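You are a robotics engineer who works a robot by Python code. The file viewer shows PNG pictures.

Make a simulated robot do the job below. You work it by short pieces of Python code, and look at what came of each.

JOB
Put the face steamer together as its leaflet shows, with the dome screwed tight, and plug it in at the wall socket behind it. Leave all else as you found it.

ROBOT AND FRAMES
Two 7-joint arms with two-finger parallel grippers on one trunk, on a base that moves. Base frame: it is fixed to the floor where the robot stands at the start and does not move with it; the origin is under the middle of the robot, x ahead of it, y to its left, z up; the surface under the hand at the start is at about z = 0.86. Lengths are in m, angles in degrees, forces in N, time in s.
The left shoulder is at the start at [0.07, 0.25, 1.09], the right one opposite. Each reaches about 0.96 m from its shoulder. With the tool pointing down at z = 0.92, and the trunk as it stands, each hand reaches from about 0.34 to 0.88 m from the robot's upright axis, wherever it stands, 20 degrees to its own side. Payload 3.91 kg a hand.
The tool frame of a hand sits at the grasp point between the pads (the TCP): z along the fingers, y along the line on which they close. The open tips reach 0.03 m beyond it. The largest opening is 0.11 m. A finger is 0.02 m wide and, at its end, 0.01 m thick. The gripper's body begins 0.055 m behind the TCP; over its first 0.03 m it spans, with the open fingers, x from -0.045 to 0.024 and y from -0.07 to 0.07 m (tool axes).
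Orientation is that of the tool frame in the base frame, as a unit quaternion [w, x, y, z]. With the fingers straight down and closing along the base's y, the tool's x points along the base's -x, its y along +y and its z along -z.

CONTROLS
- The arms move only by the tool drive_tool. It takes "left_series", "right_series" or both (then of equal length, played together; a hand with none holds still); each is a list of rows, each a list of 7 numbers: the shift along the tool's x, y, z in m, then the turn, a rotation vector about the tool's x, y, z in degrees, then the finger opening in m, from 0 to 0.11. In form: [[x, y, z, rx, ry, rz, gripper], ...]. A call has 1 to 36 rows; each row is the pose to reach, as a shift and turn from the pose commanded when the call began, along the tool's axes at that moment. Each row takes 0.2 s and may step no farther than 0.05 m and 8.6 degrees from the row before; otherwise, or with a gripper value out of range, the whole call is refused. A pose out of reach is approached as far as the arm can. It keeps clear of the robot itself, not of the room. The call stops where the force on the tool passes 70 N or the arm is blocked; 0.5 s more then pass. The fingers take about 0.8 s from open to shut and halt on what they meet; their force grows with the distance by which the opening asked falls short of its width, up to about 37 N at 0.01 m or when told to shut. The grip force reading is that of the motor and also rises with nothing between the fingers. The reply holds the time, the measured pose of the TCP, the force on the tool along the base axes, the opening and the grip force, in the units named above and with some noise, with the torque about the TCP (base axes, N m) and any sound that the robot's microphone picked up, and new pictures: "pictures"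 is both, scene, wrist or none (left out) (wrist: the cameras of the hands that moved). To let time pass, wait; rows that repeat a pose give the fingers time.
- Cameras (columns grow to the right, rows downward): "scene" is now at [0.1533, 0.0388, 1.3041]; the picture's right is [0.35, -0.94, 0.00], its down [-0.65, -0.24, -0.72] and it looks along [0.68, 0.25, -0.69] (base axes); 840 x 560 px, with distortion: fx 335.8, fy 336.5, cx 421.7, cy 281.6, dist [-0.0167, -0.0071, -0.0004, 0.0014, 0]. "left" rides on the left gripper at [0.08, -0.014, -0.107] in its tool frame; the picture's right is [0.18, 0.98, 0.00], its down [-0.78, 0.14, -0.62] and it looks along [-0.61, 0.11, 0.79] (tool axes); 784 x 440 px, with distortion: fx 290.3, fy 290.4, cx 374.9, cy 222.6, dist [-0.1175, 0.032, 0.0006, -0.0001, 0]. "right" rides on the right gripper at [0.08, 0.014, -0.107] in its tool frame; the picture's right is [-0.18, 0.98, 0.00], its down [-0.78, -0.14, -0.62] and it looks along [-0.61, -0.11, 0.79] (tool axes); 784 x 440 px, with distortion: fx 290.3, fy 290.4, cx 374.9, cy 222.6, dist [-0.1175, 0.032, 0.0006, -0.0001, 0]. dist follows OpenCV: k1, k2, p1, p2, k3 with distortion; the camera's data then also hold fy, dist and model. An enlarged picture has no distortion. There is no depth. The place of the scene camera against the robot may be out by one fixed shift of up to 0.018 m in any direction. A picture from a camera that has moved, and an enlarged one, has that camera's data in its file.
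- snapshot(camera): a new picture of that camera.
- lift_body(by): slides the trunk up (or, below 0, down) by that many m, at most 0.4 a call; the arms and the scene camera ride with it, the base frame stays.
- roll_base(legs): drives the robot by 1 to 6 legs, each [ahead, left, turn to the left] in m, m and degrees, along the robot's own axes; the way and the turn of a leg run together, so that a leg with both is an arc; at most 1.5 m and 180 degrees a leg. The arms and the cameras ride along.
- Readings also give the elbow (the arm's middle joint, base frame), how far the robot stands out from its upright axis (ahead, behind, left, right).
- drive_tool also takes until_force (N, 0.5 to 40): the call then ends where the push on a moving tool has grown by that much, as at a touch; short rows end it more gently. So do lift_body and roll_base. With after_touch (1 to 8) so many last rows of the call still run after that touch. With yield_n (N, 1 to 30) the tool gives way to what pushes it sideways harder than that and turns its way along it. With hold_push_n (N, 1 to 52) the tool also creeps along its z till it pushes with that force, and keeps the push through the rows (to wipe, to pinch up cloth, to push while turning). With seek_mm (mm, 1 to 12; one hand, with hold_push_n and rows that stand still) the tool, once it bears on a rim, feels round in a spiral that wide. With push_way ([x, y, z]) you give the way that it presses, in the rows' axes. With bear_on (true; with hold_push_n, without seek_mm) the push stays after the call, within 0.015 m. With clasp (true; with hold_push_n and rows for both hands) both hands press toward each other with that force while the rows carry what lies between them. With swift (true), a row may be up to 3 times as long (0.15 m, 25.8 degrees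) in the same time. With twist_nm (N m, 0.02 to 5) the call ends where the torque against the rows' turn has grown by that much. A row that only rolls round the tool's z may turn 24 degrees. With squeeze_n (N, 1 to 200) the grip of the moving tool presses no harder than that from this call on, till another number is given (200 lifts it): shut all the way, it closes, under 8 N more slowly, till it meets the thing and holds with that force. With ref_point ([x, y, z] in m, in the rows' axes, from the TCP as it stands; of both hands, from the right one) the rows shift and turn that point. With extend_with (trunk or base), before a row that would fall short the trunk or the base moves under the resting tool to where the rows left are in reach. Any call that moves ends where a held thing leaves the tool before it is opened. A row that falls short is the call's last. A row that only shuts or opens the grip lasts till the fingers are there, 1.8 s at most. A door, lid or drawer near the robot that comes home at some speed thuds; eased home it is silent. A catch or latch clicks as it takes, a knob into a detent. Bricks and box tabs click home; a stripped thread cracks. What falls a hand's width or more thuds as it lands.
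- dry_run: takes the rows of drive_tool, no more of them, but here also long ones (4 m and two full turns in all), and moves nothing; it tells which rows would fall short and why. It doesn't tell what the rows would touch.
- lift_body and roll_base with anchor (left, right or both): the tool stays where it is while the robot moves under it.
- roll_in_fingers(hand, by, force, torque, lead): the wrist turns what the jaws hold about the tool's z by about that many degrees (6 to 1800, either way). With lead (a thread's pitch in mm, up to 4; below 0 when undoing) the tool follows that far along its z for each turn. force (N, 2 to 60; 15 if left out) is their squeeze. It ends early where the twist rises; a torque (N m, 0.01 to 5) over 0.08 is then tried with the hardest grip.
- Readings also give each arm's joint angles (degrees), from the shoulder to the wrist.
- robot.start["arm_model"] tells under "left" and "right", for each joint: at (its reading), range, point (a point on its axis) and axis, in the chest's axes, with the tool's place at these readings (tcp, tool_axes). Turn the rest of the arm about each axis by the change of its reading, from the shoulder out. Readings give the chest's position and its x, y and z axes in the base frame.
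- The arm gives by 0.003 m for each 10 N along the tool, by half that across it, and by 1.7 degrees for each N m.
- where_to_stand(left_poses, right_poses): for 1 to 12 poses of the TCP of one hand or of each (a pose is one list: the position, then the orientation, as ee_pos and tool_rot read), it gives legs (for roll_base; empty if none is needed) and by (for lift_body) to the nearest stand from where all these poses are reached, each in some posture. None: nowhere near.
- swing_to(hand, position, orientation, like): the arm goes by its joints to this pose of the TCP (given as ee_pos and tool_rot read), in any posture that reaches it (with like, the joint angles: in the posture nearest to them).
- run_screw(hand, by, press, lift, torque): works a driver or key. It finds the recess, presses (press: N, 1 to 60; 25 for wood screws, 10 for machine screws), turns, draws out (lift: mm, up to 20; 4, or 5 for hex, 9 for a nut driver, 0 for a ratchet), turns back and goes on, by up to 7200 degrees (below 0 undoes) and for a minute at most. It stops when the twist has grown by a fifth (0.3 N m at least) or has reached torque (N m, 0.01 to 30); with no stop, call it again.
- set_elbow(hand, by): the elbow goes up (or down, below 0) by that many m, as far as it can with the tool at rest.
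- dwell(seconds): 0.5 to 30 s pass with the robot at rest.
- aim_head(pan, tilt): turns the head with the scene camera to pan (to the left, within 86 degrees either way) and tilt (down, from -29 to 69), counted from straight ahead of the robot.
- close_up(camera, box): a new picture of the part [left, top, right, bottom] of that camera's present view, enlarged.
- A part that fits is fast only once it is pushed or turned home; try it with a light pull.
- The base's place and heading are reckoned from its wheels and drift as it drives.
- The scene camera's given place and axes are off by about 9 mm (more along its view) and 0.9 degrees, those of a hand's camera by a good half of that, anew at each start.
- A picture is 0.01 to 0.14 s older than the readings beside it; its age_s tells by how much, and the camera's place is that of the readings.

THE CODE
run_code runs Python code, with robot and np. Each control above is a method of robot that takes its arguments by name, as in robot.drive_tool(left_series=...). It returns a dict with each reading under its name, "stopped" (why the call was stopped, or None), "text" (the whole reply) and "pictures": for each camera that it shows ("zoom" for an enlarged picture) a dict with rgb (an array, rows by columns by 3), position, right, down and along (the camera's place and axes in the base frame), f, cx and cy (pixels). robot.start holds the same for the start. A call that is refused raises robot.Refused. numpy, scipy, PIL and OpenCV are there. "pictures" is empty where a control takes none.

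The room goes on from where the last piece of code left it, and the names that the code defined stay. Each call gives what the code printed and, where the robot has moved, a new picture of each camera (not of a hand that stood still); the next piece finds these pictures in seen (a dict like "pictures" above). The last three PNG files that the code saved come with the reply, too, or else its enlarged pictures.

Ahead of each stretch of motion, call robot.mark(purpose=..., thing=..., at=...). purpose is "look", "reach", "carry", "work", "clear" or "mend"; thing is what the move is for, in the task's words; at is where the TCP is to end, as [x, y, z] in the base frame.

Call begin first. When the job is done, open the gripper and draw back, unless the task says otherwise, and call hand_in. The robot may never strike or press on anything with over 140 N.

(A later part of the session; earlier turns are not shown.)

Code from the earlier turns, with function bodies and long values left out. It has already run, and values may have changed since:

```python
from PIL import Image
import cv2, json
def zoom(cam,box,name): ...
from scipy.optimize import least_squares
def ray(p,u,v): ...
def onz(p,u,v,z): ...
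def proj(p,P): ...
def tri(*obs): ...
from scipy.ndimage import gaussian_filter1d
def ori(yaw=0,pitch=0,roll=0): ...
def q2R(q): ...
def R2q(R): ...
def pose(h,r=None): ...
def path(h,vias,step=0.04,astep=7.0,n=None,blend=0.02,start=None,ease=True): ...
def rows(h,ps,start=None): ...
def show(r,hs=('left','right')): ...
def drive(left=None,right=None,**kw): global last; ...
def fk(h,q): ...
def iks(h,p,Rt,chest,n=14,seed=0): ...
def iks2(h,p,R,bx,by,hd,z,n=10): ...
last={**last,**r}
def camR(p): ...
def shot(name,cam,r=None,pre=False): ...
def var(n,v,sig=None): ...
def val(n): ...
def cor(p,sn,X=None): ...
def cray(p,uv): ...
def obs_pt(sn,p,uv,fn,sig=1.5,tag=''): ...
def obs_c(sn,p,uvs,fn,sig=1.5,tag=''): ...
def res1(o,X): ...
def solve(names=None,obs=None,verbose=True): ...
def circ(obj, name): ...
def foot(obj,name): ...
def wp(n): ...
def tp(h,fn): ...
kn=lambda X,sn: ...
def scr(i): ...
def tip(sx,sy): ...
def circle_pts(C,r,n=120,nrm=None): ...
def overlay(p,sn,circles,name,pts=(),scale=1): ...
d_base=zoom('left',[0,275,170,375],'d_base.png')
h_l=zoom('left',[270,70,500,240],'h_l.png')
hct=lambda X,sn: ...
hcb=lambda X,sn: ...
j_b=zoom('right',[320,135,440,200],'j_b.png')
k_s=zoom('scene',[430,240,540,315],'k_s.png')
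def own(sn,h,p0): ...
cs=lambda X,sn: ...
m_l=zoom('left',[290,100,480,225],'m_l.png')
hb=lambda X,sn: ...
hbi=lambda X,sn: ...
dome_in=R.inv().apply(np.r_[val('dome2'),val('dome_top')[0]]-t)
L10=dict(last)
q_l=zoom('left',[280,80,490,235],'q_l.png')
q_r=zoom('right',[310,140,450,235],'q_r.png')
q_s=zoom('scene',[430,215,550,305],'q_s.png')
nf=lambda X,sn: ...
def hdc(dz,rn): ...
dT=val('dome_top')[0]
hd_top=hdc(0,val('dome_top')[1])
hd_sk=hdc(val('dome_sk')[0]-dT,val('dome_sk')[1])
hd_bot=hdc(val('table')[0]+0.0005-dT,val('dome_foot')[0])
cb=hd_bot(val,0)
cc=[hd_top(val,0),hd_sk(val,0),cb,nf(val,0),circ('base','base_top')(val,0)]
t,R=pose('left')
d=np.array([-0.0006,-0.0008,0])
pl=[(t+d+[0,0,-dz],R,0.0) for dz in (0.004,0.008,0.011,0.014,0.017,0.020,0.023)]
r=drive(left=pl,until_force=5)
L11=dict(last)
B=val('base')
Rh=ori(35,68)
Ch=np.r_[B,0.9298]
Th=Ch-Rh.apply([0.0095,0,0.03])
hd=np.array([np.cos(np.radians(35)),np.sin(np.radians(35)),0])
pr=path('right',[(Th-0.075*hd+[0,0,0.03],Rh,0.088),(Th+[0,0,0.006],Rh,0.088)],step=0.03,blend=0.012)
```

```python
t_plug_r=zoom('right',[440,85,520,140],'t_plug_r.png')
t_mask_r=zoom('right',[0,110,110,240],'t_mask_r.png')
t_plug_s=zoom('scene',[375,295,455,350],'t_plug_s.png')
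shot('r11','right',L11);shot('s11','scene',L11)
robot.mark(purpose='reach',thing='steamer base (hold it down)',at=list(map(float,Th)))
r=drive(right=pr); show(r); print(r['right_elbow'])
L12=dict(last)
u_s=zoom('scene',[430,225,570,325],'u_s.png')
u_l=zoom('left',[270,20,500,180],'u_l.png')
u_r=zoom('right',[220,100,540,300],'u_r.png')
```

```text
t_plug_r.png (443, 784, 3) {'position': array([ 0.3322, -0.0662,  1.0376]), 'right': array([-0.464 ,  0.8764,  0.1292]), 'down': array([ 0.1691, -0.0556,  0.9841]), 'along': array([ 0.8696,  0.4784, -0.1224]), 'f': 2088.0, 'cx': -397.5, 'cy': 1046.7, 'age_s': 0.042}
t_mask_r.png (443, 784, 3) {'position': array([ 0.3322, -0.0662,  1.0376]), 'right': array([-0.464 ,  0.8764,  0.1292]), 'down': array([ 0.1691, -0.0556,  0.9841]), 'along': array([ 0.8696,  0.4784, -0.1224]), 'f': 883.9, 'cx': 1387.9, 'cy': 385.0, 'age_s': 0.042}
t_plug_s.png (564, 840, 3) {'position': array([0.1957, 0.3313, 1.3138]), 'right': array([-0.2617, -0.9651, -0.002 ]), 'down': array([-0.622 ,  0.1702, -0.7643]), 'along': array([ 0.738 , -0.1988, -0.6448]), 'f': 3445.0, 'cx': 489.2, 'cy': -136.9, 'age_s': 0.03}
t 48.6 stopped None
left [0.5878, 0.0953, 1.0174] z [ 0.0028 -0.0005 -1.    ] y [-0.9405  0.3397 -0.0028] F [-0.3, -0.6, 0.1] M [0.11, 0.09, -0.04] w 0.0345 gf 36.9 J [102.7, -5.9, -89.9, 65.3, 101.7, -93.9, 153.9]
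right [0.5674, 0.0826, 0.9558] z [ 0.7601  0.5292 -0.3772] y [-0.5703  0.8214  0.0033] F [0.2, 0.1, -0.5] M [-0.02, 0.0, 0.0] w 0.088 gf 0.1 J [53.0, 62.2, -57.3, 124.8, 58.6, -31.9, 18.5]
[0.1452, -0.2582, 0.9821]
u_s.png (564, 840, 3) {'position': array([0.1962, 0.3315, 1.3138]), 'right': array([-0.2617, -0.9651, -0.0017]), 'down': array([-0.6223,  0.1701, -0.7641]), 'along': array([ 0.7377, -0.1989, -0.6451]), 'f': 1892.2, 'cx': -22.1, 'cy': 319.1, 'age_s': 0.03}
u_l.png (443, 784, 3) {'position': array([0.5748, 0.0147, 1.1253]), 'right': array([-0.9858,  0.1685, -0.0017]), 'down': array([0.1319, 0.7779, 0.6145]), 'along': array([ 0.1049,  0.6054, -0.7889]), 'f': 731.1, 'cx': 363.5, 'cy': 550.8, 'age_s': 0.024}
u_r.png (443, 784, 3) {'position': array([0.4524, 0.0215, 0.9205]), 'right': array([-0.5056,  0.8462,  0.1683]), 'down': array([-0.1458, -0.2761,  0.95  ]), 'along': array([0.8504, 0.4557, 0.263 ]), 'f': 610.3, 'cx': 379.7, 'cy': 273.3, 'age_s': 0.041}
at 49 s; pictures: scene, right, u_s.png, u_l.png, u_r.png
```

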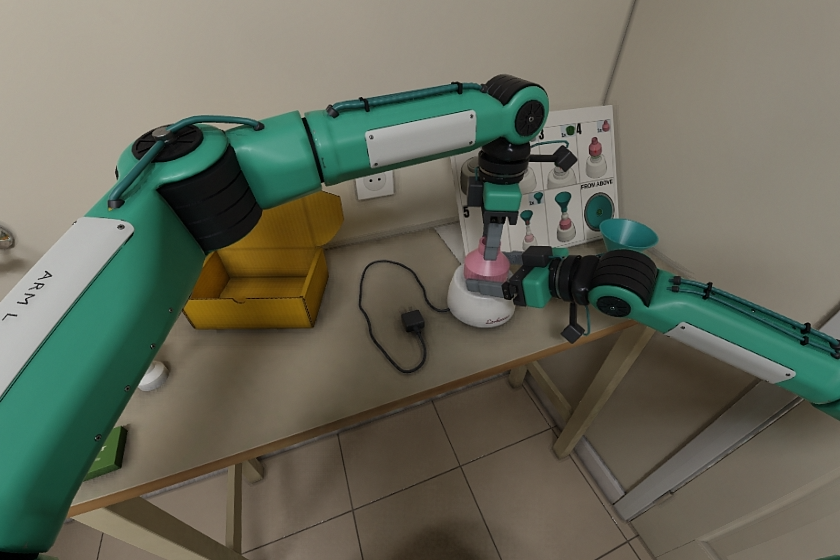

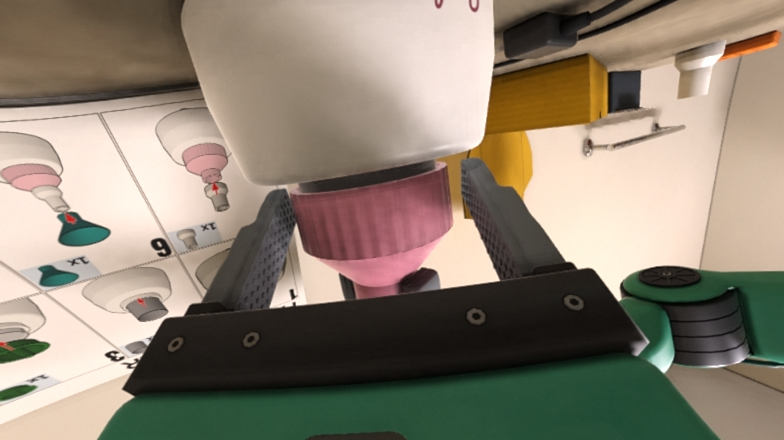

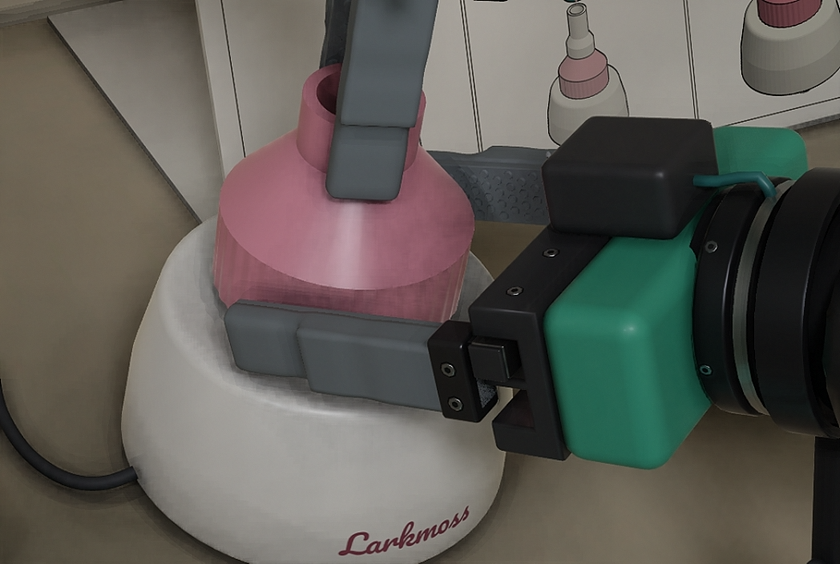

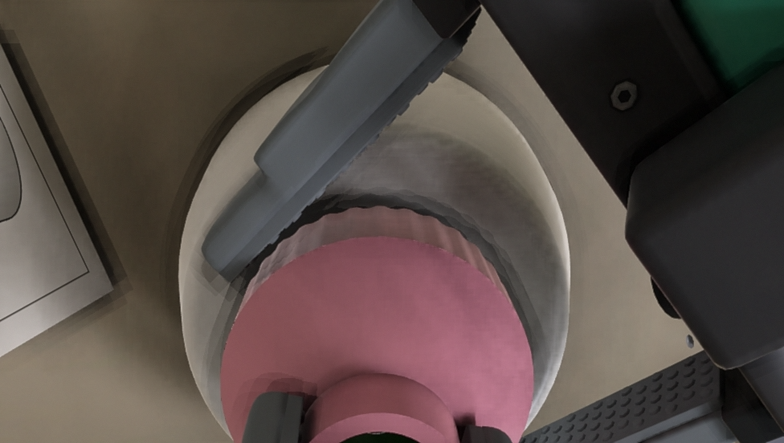

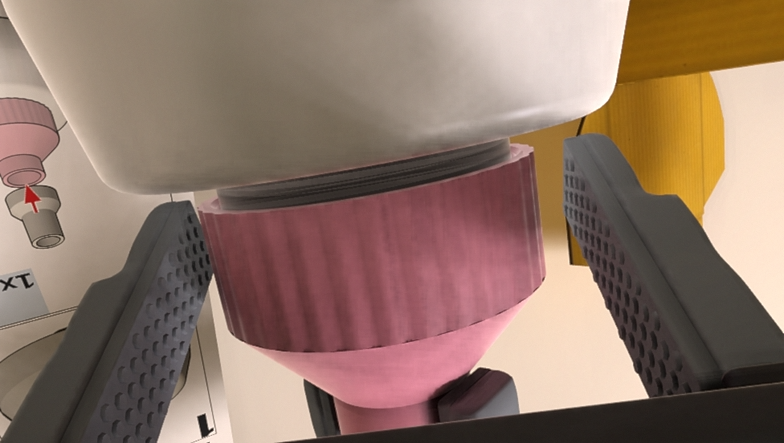

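```python
t,R=pose('right'); d=R.apply([0,-0.0028,0])
pr=[(t+d+[0,0,-0.003],R,0.088),(t+d+[0,0,-0.005],R,0.088),(t+d+[0,0,-0.005],R,0.088),(t+d+[0,0,-0.005],R,0.088)]
robot.mark(purpose='work',thing='steamer base (hold it down)',at=list(map(float,t+d+[0,0,-0.006])))
r=drive(right=pr,hold_push_n=20,push_way=list(map(float,R.inv().apply([0,0,-1.]))),bear_on=True); show(r); print(r['text'].split('\n')[-3:])
L13=dict(last)
v_r=zoom('right',[220,100,540,300],'v_r.png')
v_s=zoom('scene',[430,225,570,335],'v_s.png')
```

```text
t 49.6 stopped None
left [0.5878, 0.0953, 1.0174] z [ 0.0028 -0.0005 -1.    ] y [-0.9409  0.3386 -0.0028] F [2.6, -1.8, 1.0] M [0.1, 0.12, -0.04] w 0.0345 gf 35.9 J [102.6, -6.0, -89.9, 64.9, 101.6, -93.9, 153.6]
right [0.5681, 0.0808, 0.9494] z [ 0.768   0.5382 -0.3472] y [-0.5739  0.8189  0.0001] F [-1.4, -0.3, 22.7] M [0.4, -0.33, 0.02] w 0.088 gf 0.1 J [51.3, 62.4, -57.3, 124.1, 57.5, -28.9, 17.8]
['chest position: [0.0407, 0.3716, 1.0943]', 'chest axes: [[0.9777, -0.2099, -0.0022], [0.2099, 0.9777, 0.0016], [0.0019, -0.002, 1.0]]', 'head pan, tilt: [-3.1, 39.9]']
v_r.png (443, 784, 3) {'position': array([0.4543, 0.0185, 0.912 ]), 'right': array([-0.5126,  0.8425,  0.1658]), 'down': array([-0.1717, -0.2897,  0.9416]), 'along': array([0.8413, 0.4542, 0.2932]), 'f': 610.3, 'cx': 379.7, 'cy': 273.3, 'age_s': 0.036}
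v_s.png (564, 840, 3) {'position': array([0.1944, 0.3322, 1.3144]), 'right': array([-0.2618, -0.9651, -0.0015]), 'down': array([-0.6211,  0.1697, -0.7651]), 'along': array([ 0.7387, -0.1994, -0.6439]), 'f': 1721.0, 'cx': 17.6, 'cy': 290.2, 'age_s': 0.025}
at 50 s; pictures: scene, right, v_r.png, v_s.png
```

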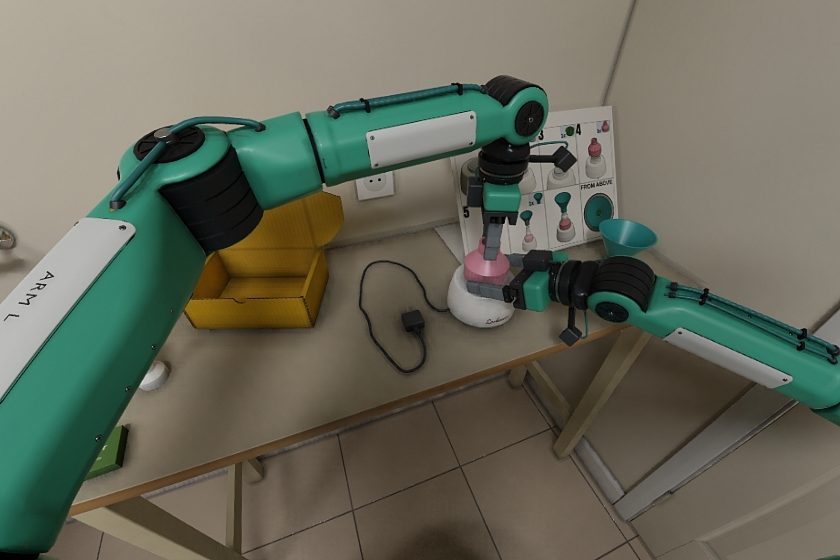

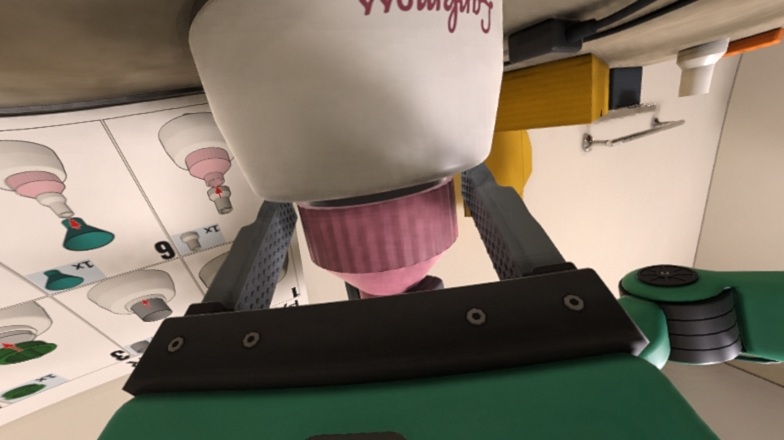

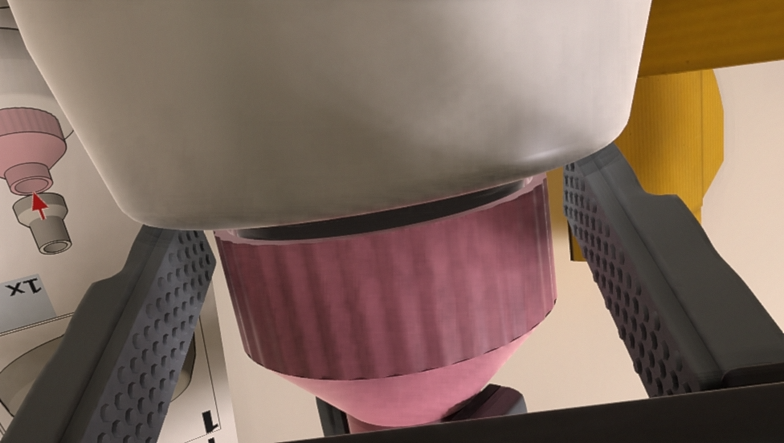

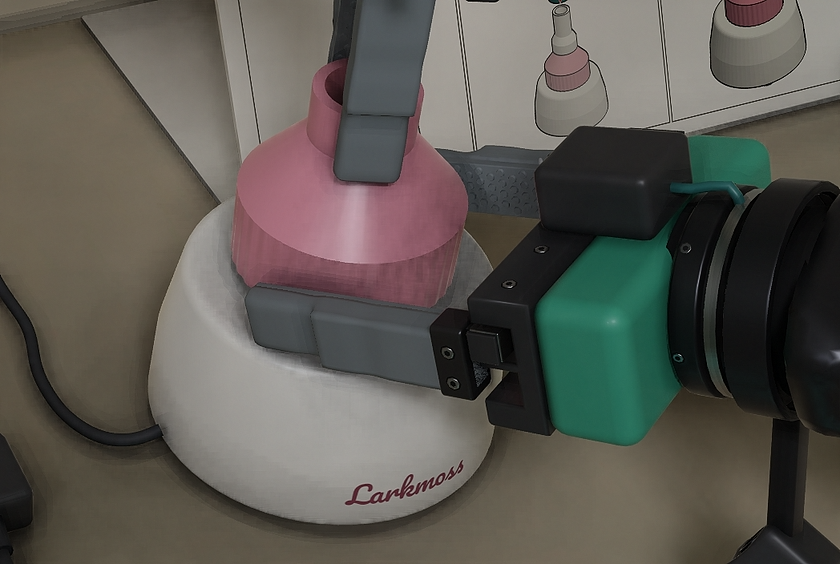

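```python
rw=[[0,0,0,0,0,float(a),0.0] for a in [8]+list(np.linspace(24,312,17))]
print(robot.dry_run(left_series=rw)['text'])
robot.mark(purpose='work',thing='pink dome (screw on)',at=[0.5875,0.0958,1.013])
r=robot.drive_tool(left_series=rw,hold_push_n=5,twist_nm=0.4,ref_point=[-0.0008,0.0003,0]); last={**last,**r}; show(r); print(r['text'].split('\n')[-4:])
w_r=zoom('right',[220,100,540,300],'w_r.png')
w_s=zoom('scene',[430,225,570,335],'w_s.png')
```

```text
every row is in reach
t 53.7 stopped None
left [0.5868, 0.0947, 1.0153] z [ 0.0038 -0.0092 -1.    ] y [-0.8796 -0.4757  0.0011] F [0.5, -4.8, 3.2] M [-0.01, 0.01, 0.07] w 0.0345 gf 36.6 J [93.7, -6.6, -76.8, 65.6, 87.8, -102.5, -157.2]
right [0.5681, 0.0807, 0.9495] z [ 0.7663  0.5361 -0.3541] y [-0.573   0.8195  0.0007] F [0.5, -0.4, 19.1] M [0.33, -0.3, -0.06] w 0.088 gf 0.0 J [51.5, 62.3, -57.2, 124.1, 57.6, -29.4, 17.9]
['stands out: [0.684, 0.29, 0.314, 0.68]', 'chest position: [0.0407, 0.3712, 1.0941]', 'chest axes: [[0.9777, -0.2098, -0.0023], [0.2098, 0.9777, 0.002], [0.0018, -0.0025, 1.0]]', 'head pan, tilt: [-3.1, 39.9]']
w_r.png (443, 784, 3) {'position': array([0.4544, 0.0186, 0.9132]), 'right': array([-0.5111,  0.8432,  0.1673]), 'down': array([-0.1673, -0.2884,  0.9428]), 'along': array([0.8432, 0.4538, 0.2884]), 'f': 610.3, 'cx': 379.7, 'cy': 273.3, 'age_s': 0.033}
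w_s.png (564, 840, 3) {'position': array([0.1943, 0.3318, 1.3142]), 'right': array([-0.2617, -0.9652, -0.0019]), 'down': array([-0.6211,  0.1699, -0.7651]), 'along': array([ 0.7387, -0.199 , -0.644 ]), 'f': 1721.0, 'cx': 17.6, 'cy': 290.2, 'age_s': 0.055}
at 54 s; pictures: scene, left, w_r.png, w_s.png
```

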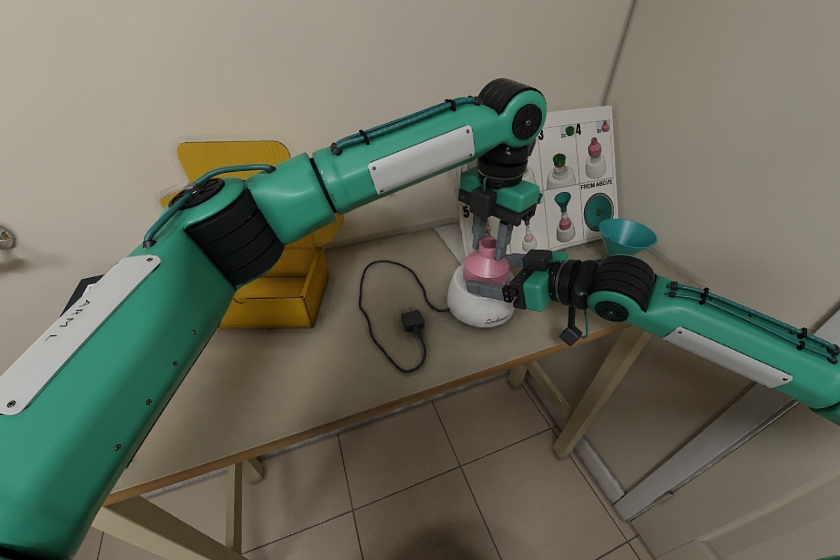

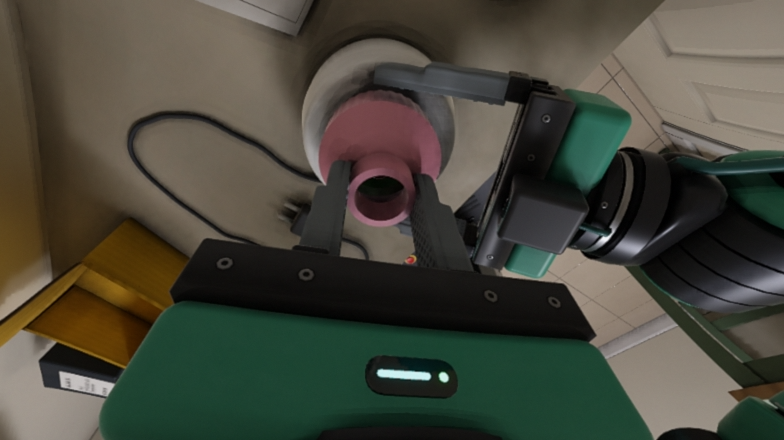

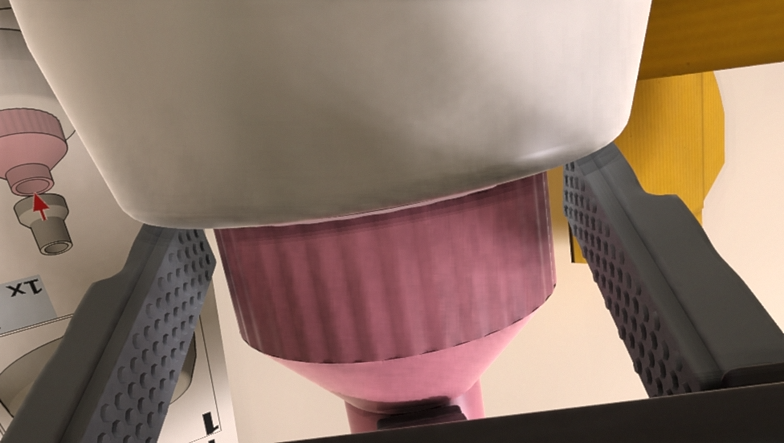

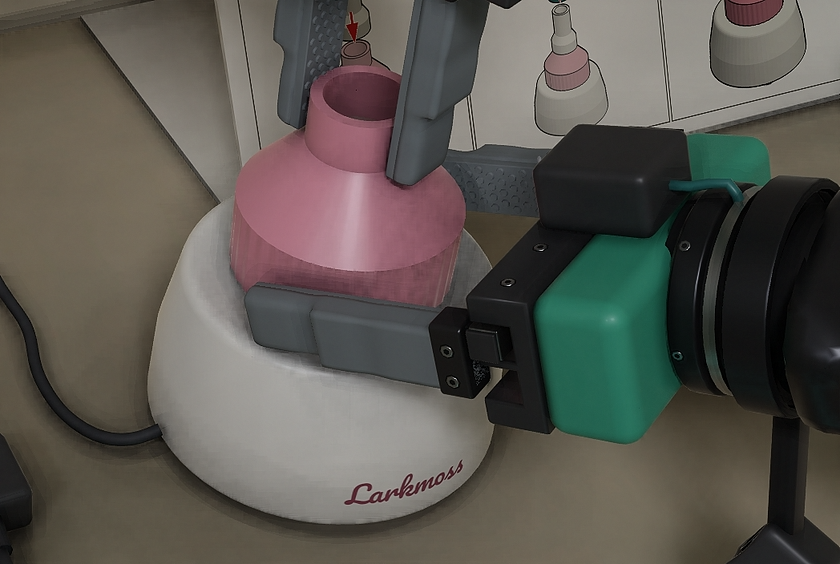

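```python
rw=[[0,0,0,0,0,0,0.048]]+[[0,0,0,0,0,float(-a),0.048] for a in [12]+list(np.linspace(35,312,13))]+[[0,0,0,0,0,-312,0.0]]
robot.mark(purpose='work',thing='pink dome (new grip)',at=[0.5875,0.0958,1.015])
r=robot.drive_tool(left_series=rw,ref_point=[-0.0008,0.0003,0]); last={**last,**r}; show(r)
rw=[[0,0,0,0,0,float(a),0.0] for a in [6]+list(np.linspace(18,312,25))]
robot.mark(purpose='work',thing='pink dome (screw tight)',at=[0.5875,0.0958,1.012])
r=robot.drive_tool(left_series=rw,hold_push_n=5,twist_nm=0.4,ref_point=[-0.0008,0.0003,0]); last={**last,**r}; show(r); print(r['text'].split('\n')[-4:])
x_r=zoom('right',[220,100,540,300],'x_r.png')
x_s=zoom('scene',[430,225,570,335],'x_s.png')
```

```text
t 59.0 stopped None
left [0.587, 0.0951, 1.0153] z [ 0.0023 -0.0033 -1.    ] y [-0.9424  0.3344 -0.0033] F [2.1, -1.4, 3.0] M [0.02, 0.04, -0.08] w 0.0347 gf 36.5 J [95.6, -6.6, -79.0, 65.1, 90.5, -101.3, 154.8]
right [0.5681, 0.0807, 0.9494] z [ 0.7686  0.5356 -0.3499] y [-0.5716  0.8205  0.0005] F [0.8, -1.0, 19.3] M [0.39, -0.34, -0.02] w 0.088 gf 0.0 J [51.8, 62.5, -57.1, 124.2, 58.1, -29.5, 17.9]
t 63.6 stopped stopped in row 21 (left hand): the torque grew by the amount asked; the commanded pose is now the measured one
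left [0.588, 0.0949, 1.0132] z [-0.0035 -0.0028 -1.    ] y [ 0.4237 -0.9058  0.0011] F [0.4, -1.3, 0.6] M [0.03, 0.0, -0.36] w 0.0348 gf 36.4 J [92.4, -7.4, -74.4, 64.7, 85.7, -104.6, -71.0]
right [0.5681, 0.0811, 0.9494] z [ 0.7686  0.5356 -0.3499] y [-0.5716  0.8205  0.0005] F [0.3, -0.4, 20.9] M [0.36, -0.36, -0.05] w 0.088 gf 0.1 J [51.9, 62.4, -57.1, 124.2, 58.0, -29.6, 17.9]
['chest position: [0.0399, 0.3718, 1.0889]', 'chest axes: [[0.9778, -0.2095, -0.0022], [0.2095, 0.9778, 0.0016], [0.0018, -0.002, 1.0]]', 'head pan, tilt: [-3.1, 39.9]', 'stopped in row 21 (left hand): the torque grew by the amount asked; the commanded pose is now the measured one']
x_r.png (443, 784, 3) {'position': array([0.4536, 0.0201, 0.9117]), 'right': array([-0.5111,  0.843 ,  0.1675]), 'down': array([-0.1685, -0.2894,  0.9423]), 'along': array([0.8428, 0.4534, 0.2899]), 'f': 610.3, 'cx': 379.7, 'cy': 273.3, 'age_s': 0.045}
x_s.png (564, 840, 3) {'position': array([0.1942, 0.3325, 1.3097]), 'right': array([-0.2614, -0.9652, -0.0015]), 'down': array([-0.6211,  0.1694, -0.7652]), 'along': array([ 0.7388, -0.1991, -0.6438]), 'f': 1721.0, 'cx': 17.6, 'cy': 290.2, 'age_s': 0.033}
at 64 s; pictures: scene, left, x_r.png, x_s.png
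```

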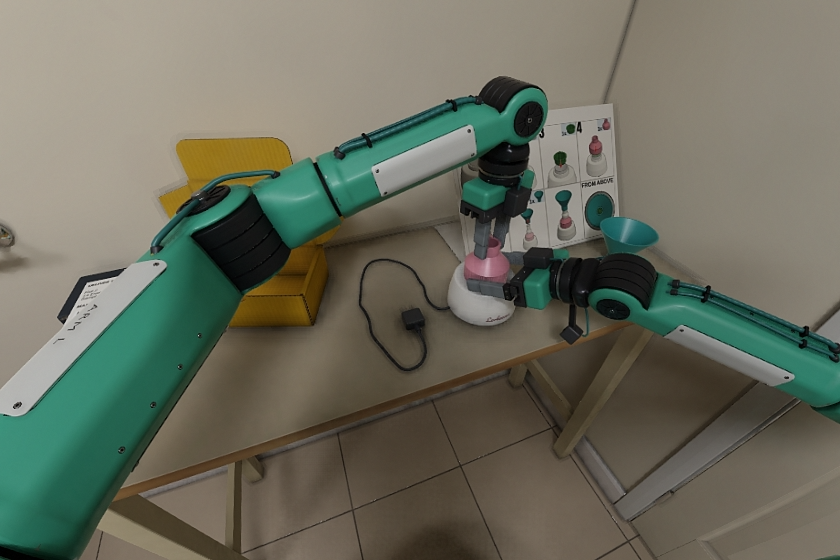

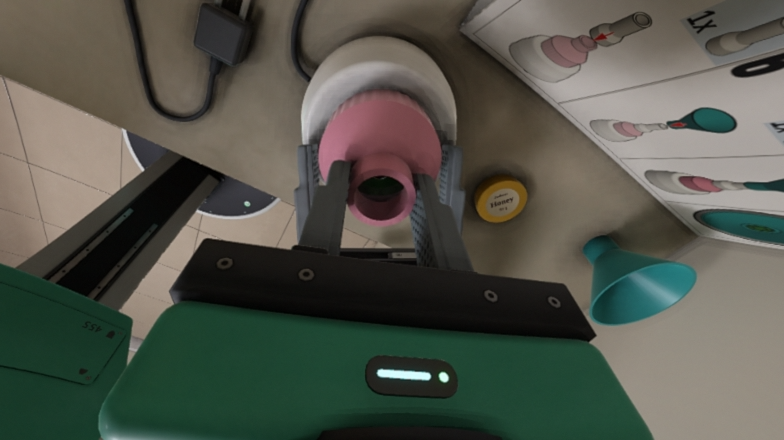

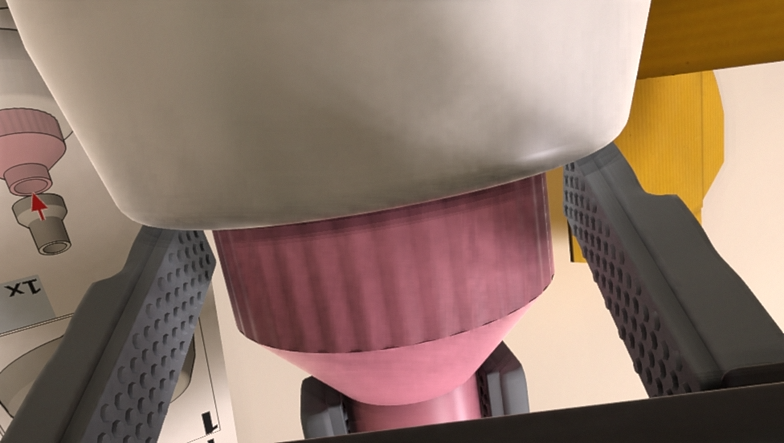

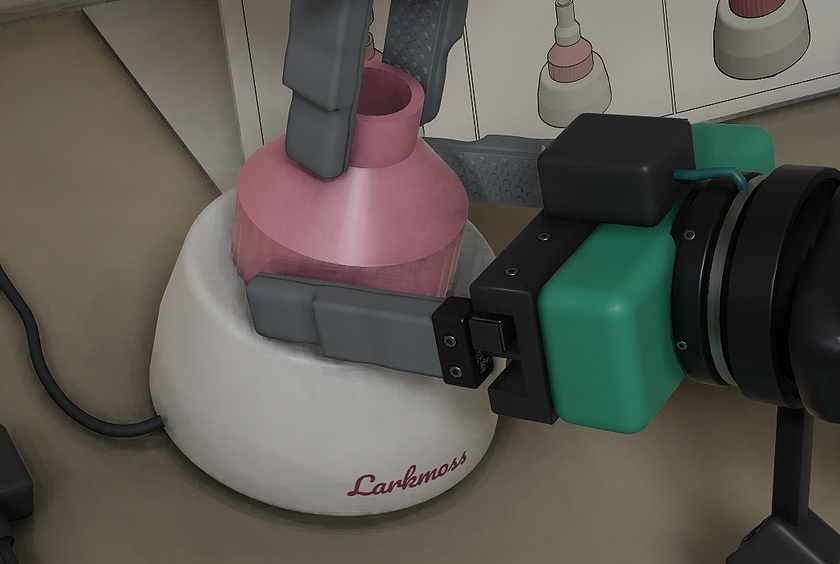

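```python
L14=dict(last)
y_mask=zoom('left',[570,220,720,335],'y_mask.png')
y_plug=zoom('left',[170,0,290,80],'y_plug.png')
def yaw(h,r=None):
    y=pose(h,r)[1].apply([0,1,0]); return np.degrees(np.arctan2(-y[0],y[1]))
print(yaw('left'))
for k in range(6):
    r=robot.drive_tool(left_series=[[0,0,0,0,0,1.5,0.0],[0,0,0,0,0,3.0,0.0]]); last={**last,**r}
    print(round(yaw('left'),1),r['left_ee_pos'],r['left_moment'],r['left_ft_force'],r['right_moment'],[l for l in r['text'].split('\n') if 'sound' in l or 'heard' in l])
    if r['left_moment'][2]>0.75: break
x_r2=zoom('right',[220,100,540,300],'x_r2.png')
```

```text
y_mask.png (443, 784, 3) {'position': array([0.656 , 0.1415, 1.1198]), 'right': array([ 0.5781, -0.8159,  0.0005]), 'down': array([-0.6403, -0.4532,  0.6202]), 'along': array([-0.5059, -0.3588, -0.7845]), 'f': 1000.0, 'cx': -628.7, 'cy': 11.1, 'age_s': 0.028}
y_plug.png (443, 784, 3) {'position': array([0.656 , 0.1415, 1.1198]), 'right': array([ 0.5781, -0.8159,  0.0005]), 'down': array([-0.6403, -0.4532,  0.6202]), 'along': array([-0.5059, -0.3588, -0.7845]), 'f': 1292.7, 'cx': 1095.9, 'cy': 1103.4, 'age_s': 0.028}
-154.92981849626148
-156.3 [0.588, 0.0948, 1.0132] [-0.03, 0.05, 0.45] [-1.8, 0.9, -0.5] [0.41, -0.33, 0.06] []
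-159.5 [0.588, 0.0948, 1.0132] [-0.04, 0.03, 0.48] [1.7, -0.6, 1.4] [0.4, -0.36, -0.03] []
-162.6 [0.5888, 0.0956, 1.0117] [-0.01, -0.04, 0.42] [1.6, -1.6, 0.6] [0.4, -0.37, 0.02] []
-166.0 [0.5866, 0.0942, 1.0131] [-0.03, -0.05, 0.16] [1.4, -1.9, 1.8] [0.38, -0.32, -0.04] []
-168.5 [0.5862, 0.0941, 1.0131] [-0.01, 0.02, 0.42] [-1.2, 1.1, 1.6] [0.38, -0.34, 0.01] []
-171.7 [0.5867, 0.0943, 1.0131] [0.13, 0.01, 0.5] [-1.2, -1.1, 0.5] [0.36, -0.33, 0.01] []
x_r2.png (443, 784, 3) {'position': array([0.4532, 0.0198, 0.9117]), 'right': array([-0.5111,  0.8431,  0.1675]), 'down': array([-0.1685, -0.2894,  0.9423]), 'along': array([0.8429, 0.4533, 0.2899]), 'f': 610.3, 'cx': 379.7, 'cy': 273.3, 'age_s': 0.033}
at 67 s; pictures: scene, left, y_mask.png, y_plug.png, x_r2.png
```

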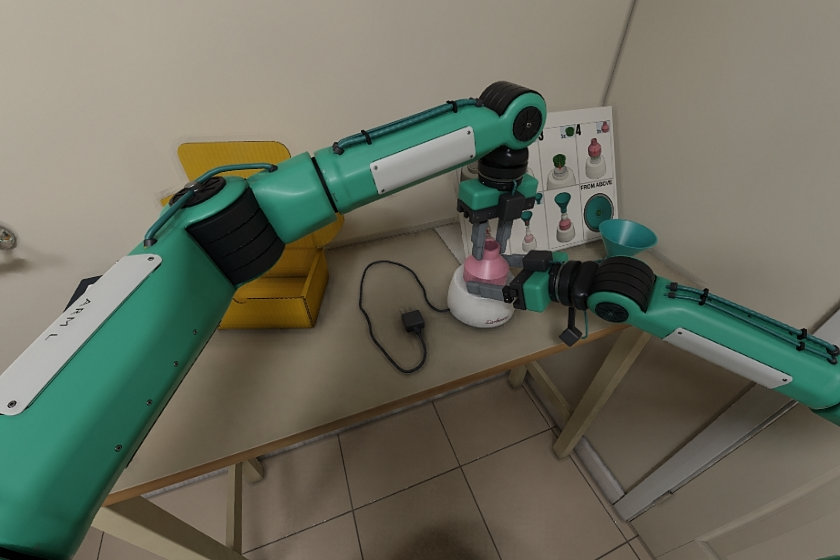

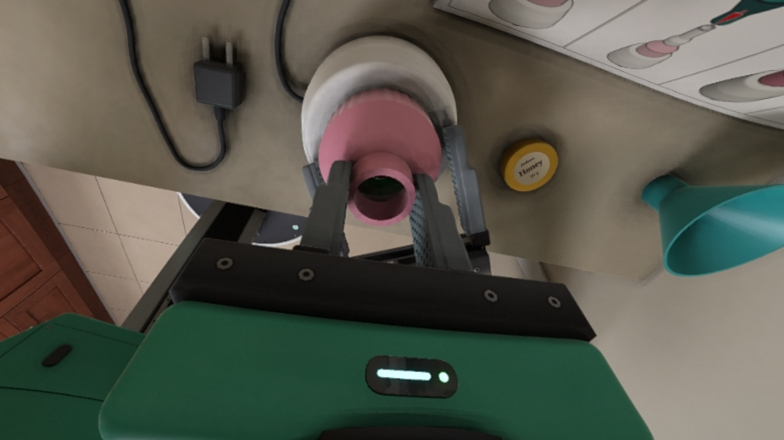

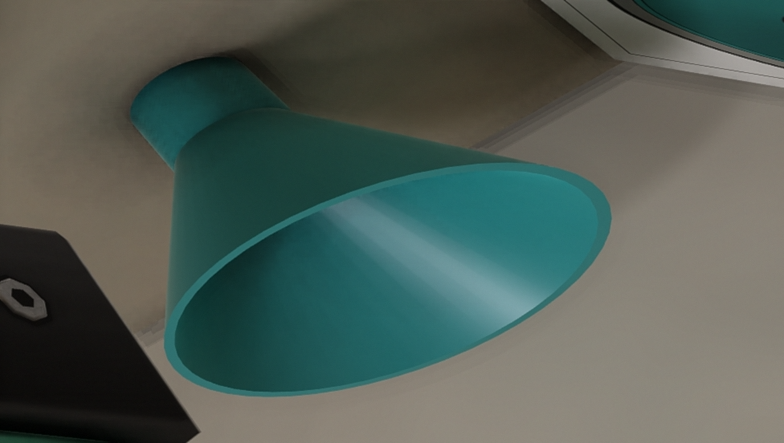

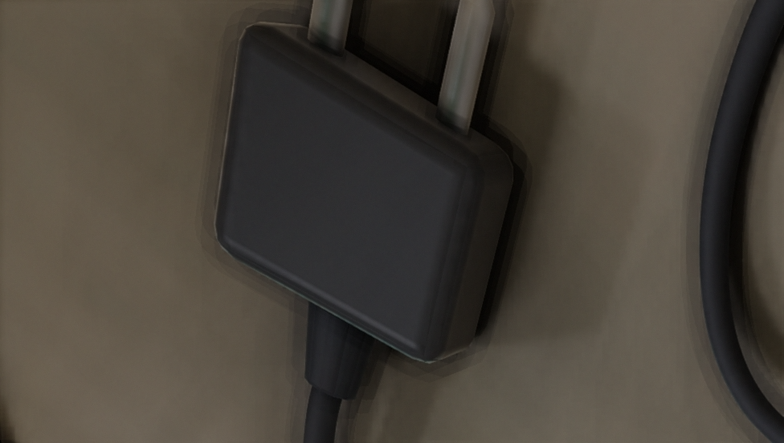

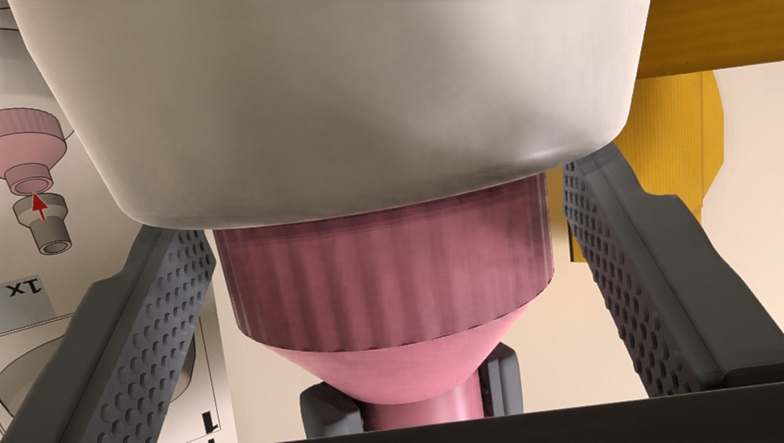

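```python
import matplotlib; matplotlib.use('Agg'); import matplotlib.pyplot as plt
from scipy.ndimage import map_coordinates
shot('r14','right',L14)
def unroll(p,sn='r14',z0=0.940,z1=0.954):
    q=cor(p,sn); B=val('base'); a=np.radians(np.linspace(150,270,481)); out=[]
    g=cv2.cvtColor(p['rgb'],cv2.COLOR_RGB2GRAY).astype(float)
    for z in np.linspace(z0,z1,30):
        uv=proj(q,np.c_[B[0]+0.039*np.cos(a),B[1]+0.039*np.sin(a),0*a+z]); out.append(map_coordinates(g,[uv[:,1],uv[:,0]],order=1))
    return np.degrees(a),np.array(out)
fig,ax=plt.subplots(2,1,figsize=(10,7))
for p,l in((x_r,'at stop'),(x_r2,'after 17 deg')):
    q=dict(p); q.update({k:x_r[k] for k in('position','right','down','along')})
    a,u=unroll(q); m=u.mean(0); ax[0].plot(a,m,label=l); ax[1].plot(a,m-gaussian_filter1d(m,25),label=l)
ax[0].legend(); ax[1].grid(); plt.savefig('o1.png',dpi=85); plt.close()
Image.fromarray(np.vstack([cv2.resize(x_r['rgb'][150:370,190:590],None,fx=2,fy=2),cv2.resize(x_r2['rgb'][150:370,190:590],None,fx=2,fy=2)])).save('o2.png')
```

```text
Traceback (most recent call last):
  File "code43", line 2, in <module>
    import matplotlib; matplotlib.use('Agg'); import matplotlib.pyplot as plt
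    ^^^^^^^^^^^^^^^^^
ModuleNotFoundError: No module named 'matplotlib'
at 67 s; pictures: none, as the robot has not moved
```

```python
from scipy.ndimage import map_coordinates
shot('r14','right',L14)
def unroll(p,sn='r14',z0=0.937,z1=0.958):
    q=cor(p,sn); B=val('base'); a=np.radians(np.linspace(150,270,961)); out=[]
    g=cv2.cvtColor(p['rgb'],cv2.COLOR_RGB2GRAY).astype(float)
    for z in np.linspace(z0,z1,120):
        uv=proj(q,np.c_[B[0]+0.039*np.cos(a),B[1]+0.039*np.sin(a),0*a+z]); out.append(map_coordinates(g,[uv[:,1],uv[:,0]],order=1))
    return np.degrees(a),np.array(out)
st=[]
def ribs(p):
    q=dict(p); q.update({k:x_r[k] for k in('position','right','down','along')})
    a,u=unroll(q); m=u[30:90].mean(0); h=(m-gaussian_filter1d(m,50))*np.hanning(len(m))
    best=max(range(20,60),key=lambda n:abs((h*np.exp(-1j*n*np.radians(a))).sum()))
    c=(h*np.exp(-1j*best*np.radians(a))).sum()
    return best,-np.degrees(np.angle(c))/best,np.clip((u-gaussian_filter1d(u,60,axis=1))*8+128,0,255)
for p in (x_r,x_r2):
    n,ph,im=ribs(p); print(n,ph); st.append(im)
Image.fromarray(np.vstack(st).astype(np.uint8)).save('o1.png')
Image.fromarray(np.vstack([cv2.resize(x_r['rgb'][150:370,190:590],None,fx=2,fy=2),cv2.resize(x_r2['rgb'][150:370,190:590],None,fx=2,fy=2)])).save('o2.png')
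```

```text
36 -4.23995236013331
36 0.7658237503994642
at 67 s; pictures: o1.png, o2.png
```

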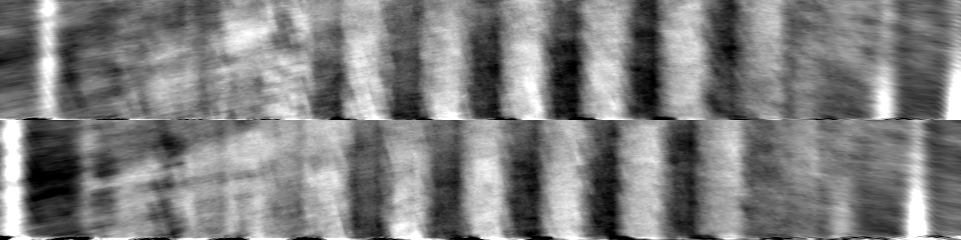

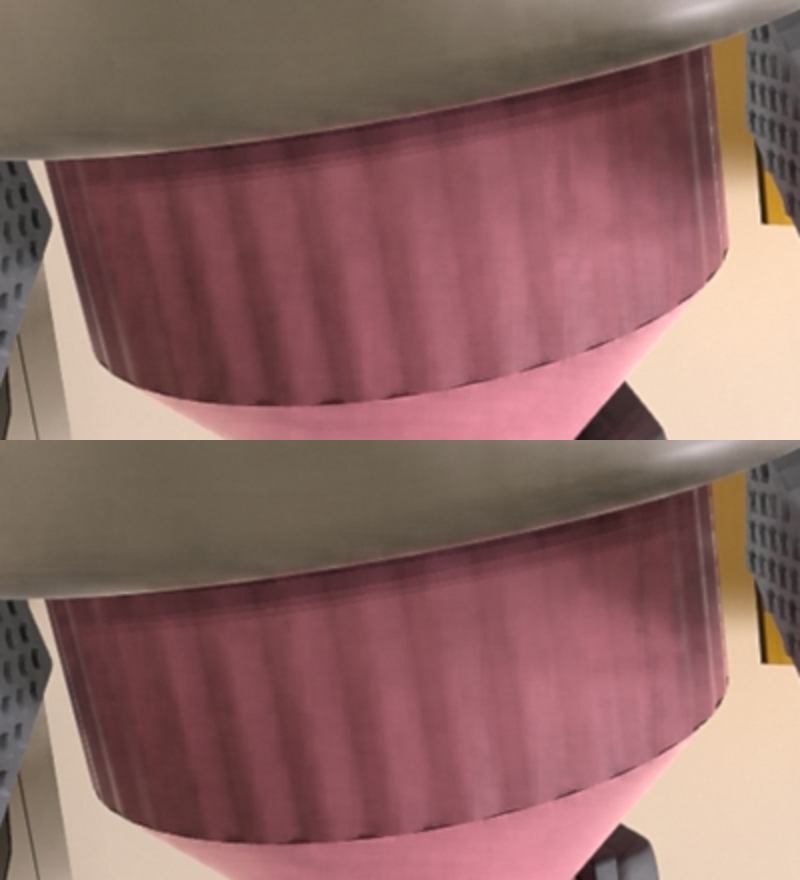

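```python
rw=[[0,0,0,0,0,float(a),0.0] for a in np.arange(3,73,3.0)]
robot.mark(purpose='work',thing='pink dome (screw tight)',at=[0.5875,0.0958,1.012])
y0=yaw('left')
r=robot.drive_tool(left_series=rw,hold_push_n=5,twist_nm=0.45); last={**last,**r}; show(r); print(r['text'].split('\n')[-3:])
print('turned',(y0-yaw('left'))%360)
x_r3=zoom('right',[220,100,540,300],'x_r3.png'); print(ribs(x_r3)[:2])
x_s3=zoom('scene',[430,225,570,335],'x_s3.png')
```

```text
t 73.8 stopped None
left [0.5878, 0.0963, 1.0125] z [-0.0048 -0.0041 -1.    ] y [-0.8925 -0.4511  0.0062] F [-2.4, 2.0, 5.6] M [0.19, -0.12, 0.64] w 0.0343 gf 35.4 J [93.1, -7.0, -76.5, 65.0, 87.5, -103.0, -159.0]
right [0.5677, 0.0807, 0.9494] z [ 0.7671  0.5365 -0.3517] y [-0.5731  0.8195 -0.0001] F [-0.3, -0.3, 21.0] M [0.41, -0.34, -0.03] w 0.088 gf 0.0 J [51.3, 62.4, -57.3, 123.9, 57.8, -28.9, 17.6]
['chest position: [0.0401, 0.3726, 1.0936]', 'chest axes: [[0.9777, -0.2098, -0.0013], [0.2098, 0.9777, 0.0011], [0.001, -0.0013, 1.0]]', 'head pan, tilt: [-3.1, 39.9]']
turned 71.44618242284093
x_r3.png (443, 784, 3) {'position': array([0.4532, 0.0196, 0.9117]), 'right': array([-0.5114,  0.8428,  0.1674]), 'down': array([-0.1682, -0.2893,  0.9424]), 'along': array([0.8427, 0.4538, 0.2896]), 'f': 610.3, 'cx': 379.7, 'cy': 273.3, 'age_s': 0.052}
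(36, np.float64(-3.9129919832871027))
x_s3.png (564, 840, 3) {'position': array([0.1933, 0.3331, 1.3152]), 'right': array([-0.2617, -0.9651, -0.001 ]), 'down': array([-0.6205,  0.1691, -0.7658]), 'along': array([ 0.7392, -0.1998, -0.6431]), 'f': 1721.0, 'cx': 17.6, 'cy': 290.2, 'age_s': 0.04}
at 74 s; pictures: scene, left, x_r3.png, x_s3.png
```

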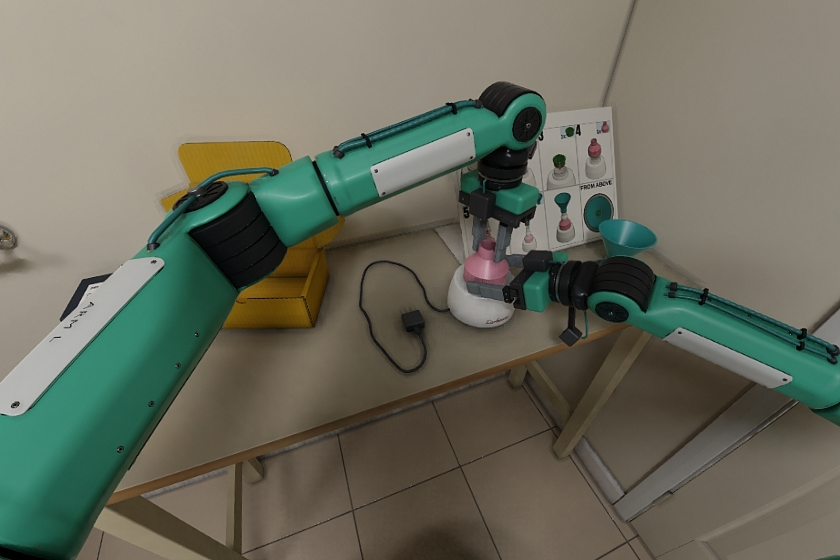

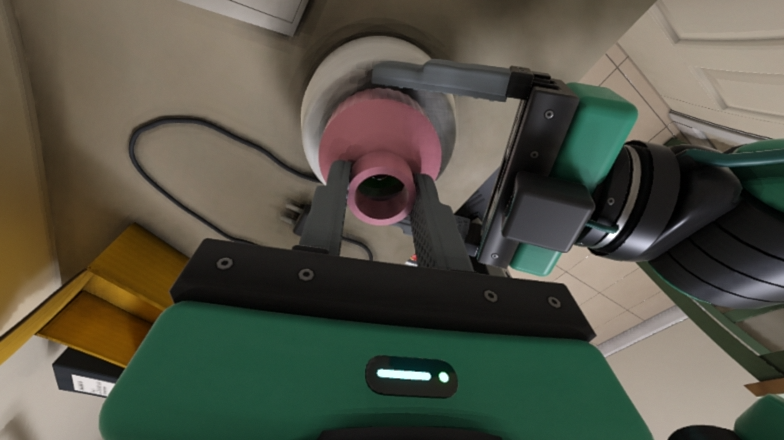

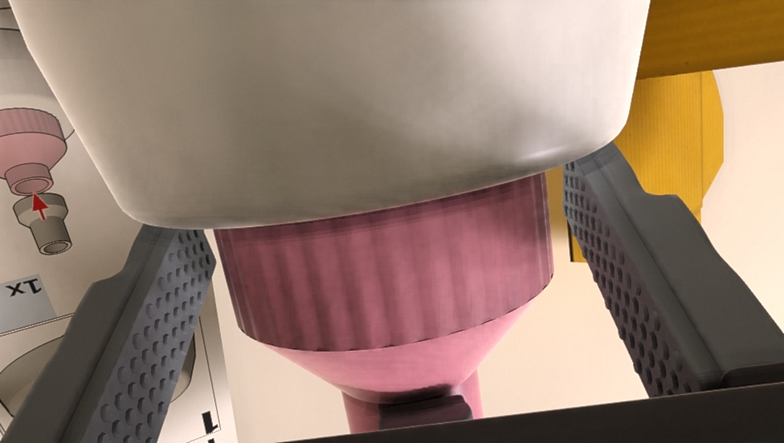

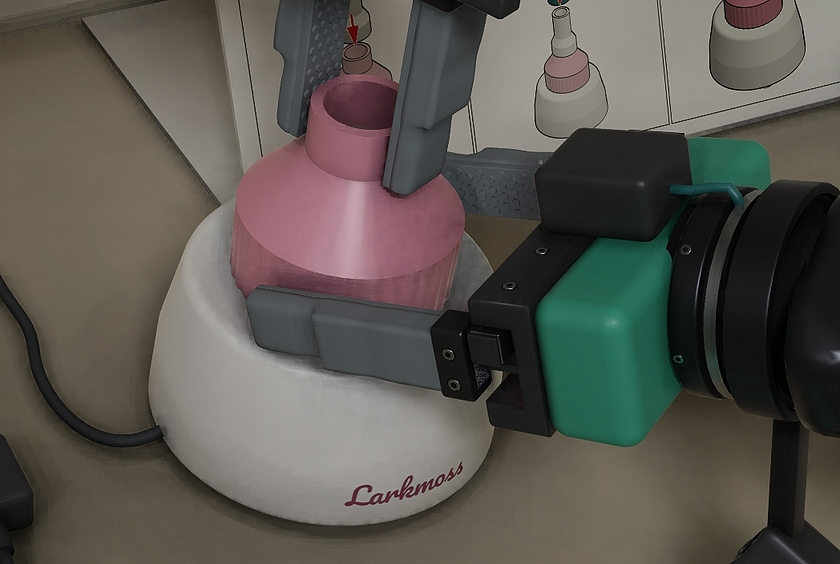

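```python
def edge_y(im,xs,y0,y1,ch):
    out=[]
    g=ch(im.astype(float)); g=gaussian_filter1d(g,3,axis=1); d=np.abs(gaussian_filter1d(g,1.5,axis=0,order=1))
    for x in xs:
        a,b=y0(x),y1(x); c=d[a:b,x]; k=int(np.argmax(c[1:-1]))+1; out.append(a+k+0.5*(c[k-1]-c[k+1])/(c[k-1]-2*c[k]+c[k+1]))
    return np.array(out)
xs=np.arange(300,460,4)
for nm,p in dict(start=v_r,s1=w_r,stop=x_r,plus17=x_r2,plus88=x_r3).items():
    im=p['rgb']
    sk=edge_y(im,xs,lambda x:int(335-(x-300)*0.12),lambda x:int(392-(x-300)*0.12),lambda a:a.sum(2))
    sh=edge_y(im,xs,lambda x:int(210-(x-300)*0.19),lambda x:int(232-(x-300)*0.19),lambda a:a[...,1])
    print(nm,'skirt edge',sk.mean().round(2),'shoulder',sh.mean().round(2),'diff',(sk-sh).mean().round(2), 'ribs',ribs(p)[:2])
```

```text
start skirt edge 375.37 shoulder 211.0 diff 164.37 ribs (36, np.float64(-3.8516411697461854))
s1 skirt edge 358.27 shoulder 212.71 diff 145.56 ribs (36, np.float64(-4.915546472808429))
stop skirt edge 351.76 shoulder 210.32 diff 141.45 ribs (36, np.float64(-4.23995236013331))
plus17 skirt edge 353.16 shoulder 209.82 diff 143.34 ribs (36, np.float64(0.7658237503994642))
plus88 skirt edge 345.79 shoulder 209.51 diff 136.28 ribs (36, np.float64(-3.9129919832871027))
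at 74 s; pictures: none, as the robot has not moved
```

```python
def gr(p): 
    g=p['rgb'][...,1].astype(np.float32); return cv2.GaussianBlur(g,(0,0),1.2)
def shiftof(a,b,box):
    l,t,r,bt=box; Y,X=np.mgrid[t:bt,l:r]; A=a[t:bt,l:r]
    def f(v): return (v[2]*map_coordinates(b,[Y+v[1],X+v[0]],order=1)+v[3]-A).ravel()
    best=min(((np.abs(f([0,dy,1,0])).mean(),dy) for dy in range(-5,32)))
    return least_squares(f,[0,best[1],1,0],loss='soft_l1',f_scale=5).x[:2]
ref=gr(x_r)
for nm,p in dict(start=v_r,s1=w_r,stop=x_r,plus17=x_r2,plus88=x_r3).items():
    b=gr(p)
    dl=shiftof(ref,b,(228,310,285,368)); dr=shiftof(ref,b,(515,262,562,325))
    bl=shiftof(ref,b,(100,185,150,222)); br=shiftof(ref,b,(600,100,640,140))
    print(nm,dl,dr,bl,br,'dome rel. base px',((dl+dr)/2-(bl+br)/2).round(2))
```

```text
start [ 0.1964 20.5215] [ 0.2415 28.2086] [0.2329 2.5092] [0.2146 1.2747] dome rel. base px [-0.   22.47]
s1 [4.3315 9.4916] [ 0.1243 11.749 ] [-0.0003 -2.9092] [0.431  0.4847] dome rel. base px [ 2.01 11.83]
stop [0. 0.] [0. 0.] [0. 0.] [0. 0.] dome rel. base px [0. 0.]
plus17 [ 0.1729 -1.3898] [ 0.0018 -1.3467] [ 0.0109 -1.0751] [-0.2162 -0.8099] dome rel. base px [ 0.19 -0.43]
plus88 [ 0.4041 -1.9414] [ 0. -2.] [ 0. -2.] [-0.224  -1.0129] dome rel. base px [ 0.31 -0.46]
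at 74 s; pictures: none, as the robot has not moved
```

```python
rw=[[0,0,0,0,0,float(a),0.0] for a in (0,0,0,2,4,6,8,9)]
print(robot.dry_run(left_series=rw)['text'])
y0=yaw('left')
r=robot.drive_tool(left_series=rw,hold_push_n=22); last={**last,**r}; show(r); print(r['text'].split('\n')[-3:])
print('turned',(y0-yaw('left'))%360)
x_r4=zoom('right',[220,100,540,300],'x_r4.png'); print(ribs(x_r4)[:2])
```

```text
every row is in reach
t 75.7 stopped None
left [0.5879, 0.0961, 1.0123] z [ 0.0004 -0.0028 -1.    ] y [-0.9512 -0.3087  0.0004] F [0.9, 1.1, 23.2] M [0.05, -0.07, 0.62] w 0.0348 gf 36.7 J [93.0, -7.1, -76.4, 64.8, 87.0, -102.9, -168.0]
right [0.5671, 0.0811, 0.9508] z [ 0.7671  0.5365 -0.3517] y [-0.5731  0.8195 -0.0001] F [-1.2, 0.6, 20.4] M [0.37, -0.32, 0.01] w 0.088 gf 0.2 J [51.3, 62.4, -57.4, 123.8, 57.9, -28.9, 17.5]
['chest position: [0.039, 0.3726, 1.0938]', 'chest axes: [[0.9777, -0.2098, -0.0003], [0.2098, 0.9777, 0.0008], [0.0001, -0.0008, 1.0]]', 'head pan, tilt: [-3.1, 39.9]']
turned 8.83584916445902
x_r4.png (443, 784, 3) {'position': array([0.4524, 0.0196, 0.9124]), 'right': array([-0.5123,  0.8425,  0.167 ]), 'down': array([-0.1685, -0.2892,  0.9423]), 'along': array([0.8422, 0.4545, 0.2902]), 'f': 610.3, 'cx': 379.7, 'cy': 273.3, 'age_s': 0.026}
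(36, np.float64(-3.236240991470611))
at 76 s; pictures: scene, left, x_r4.png
```

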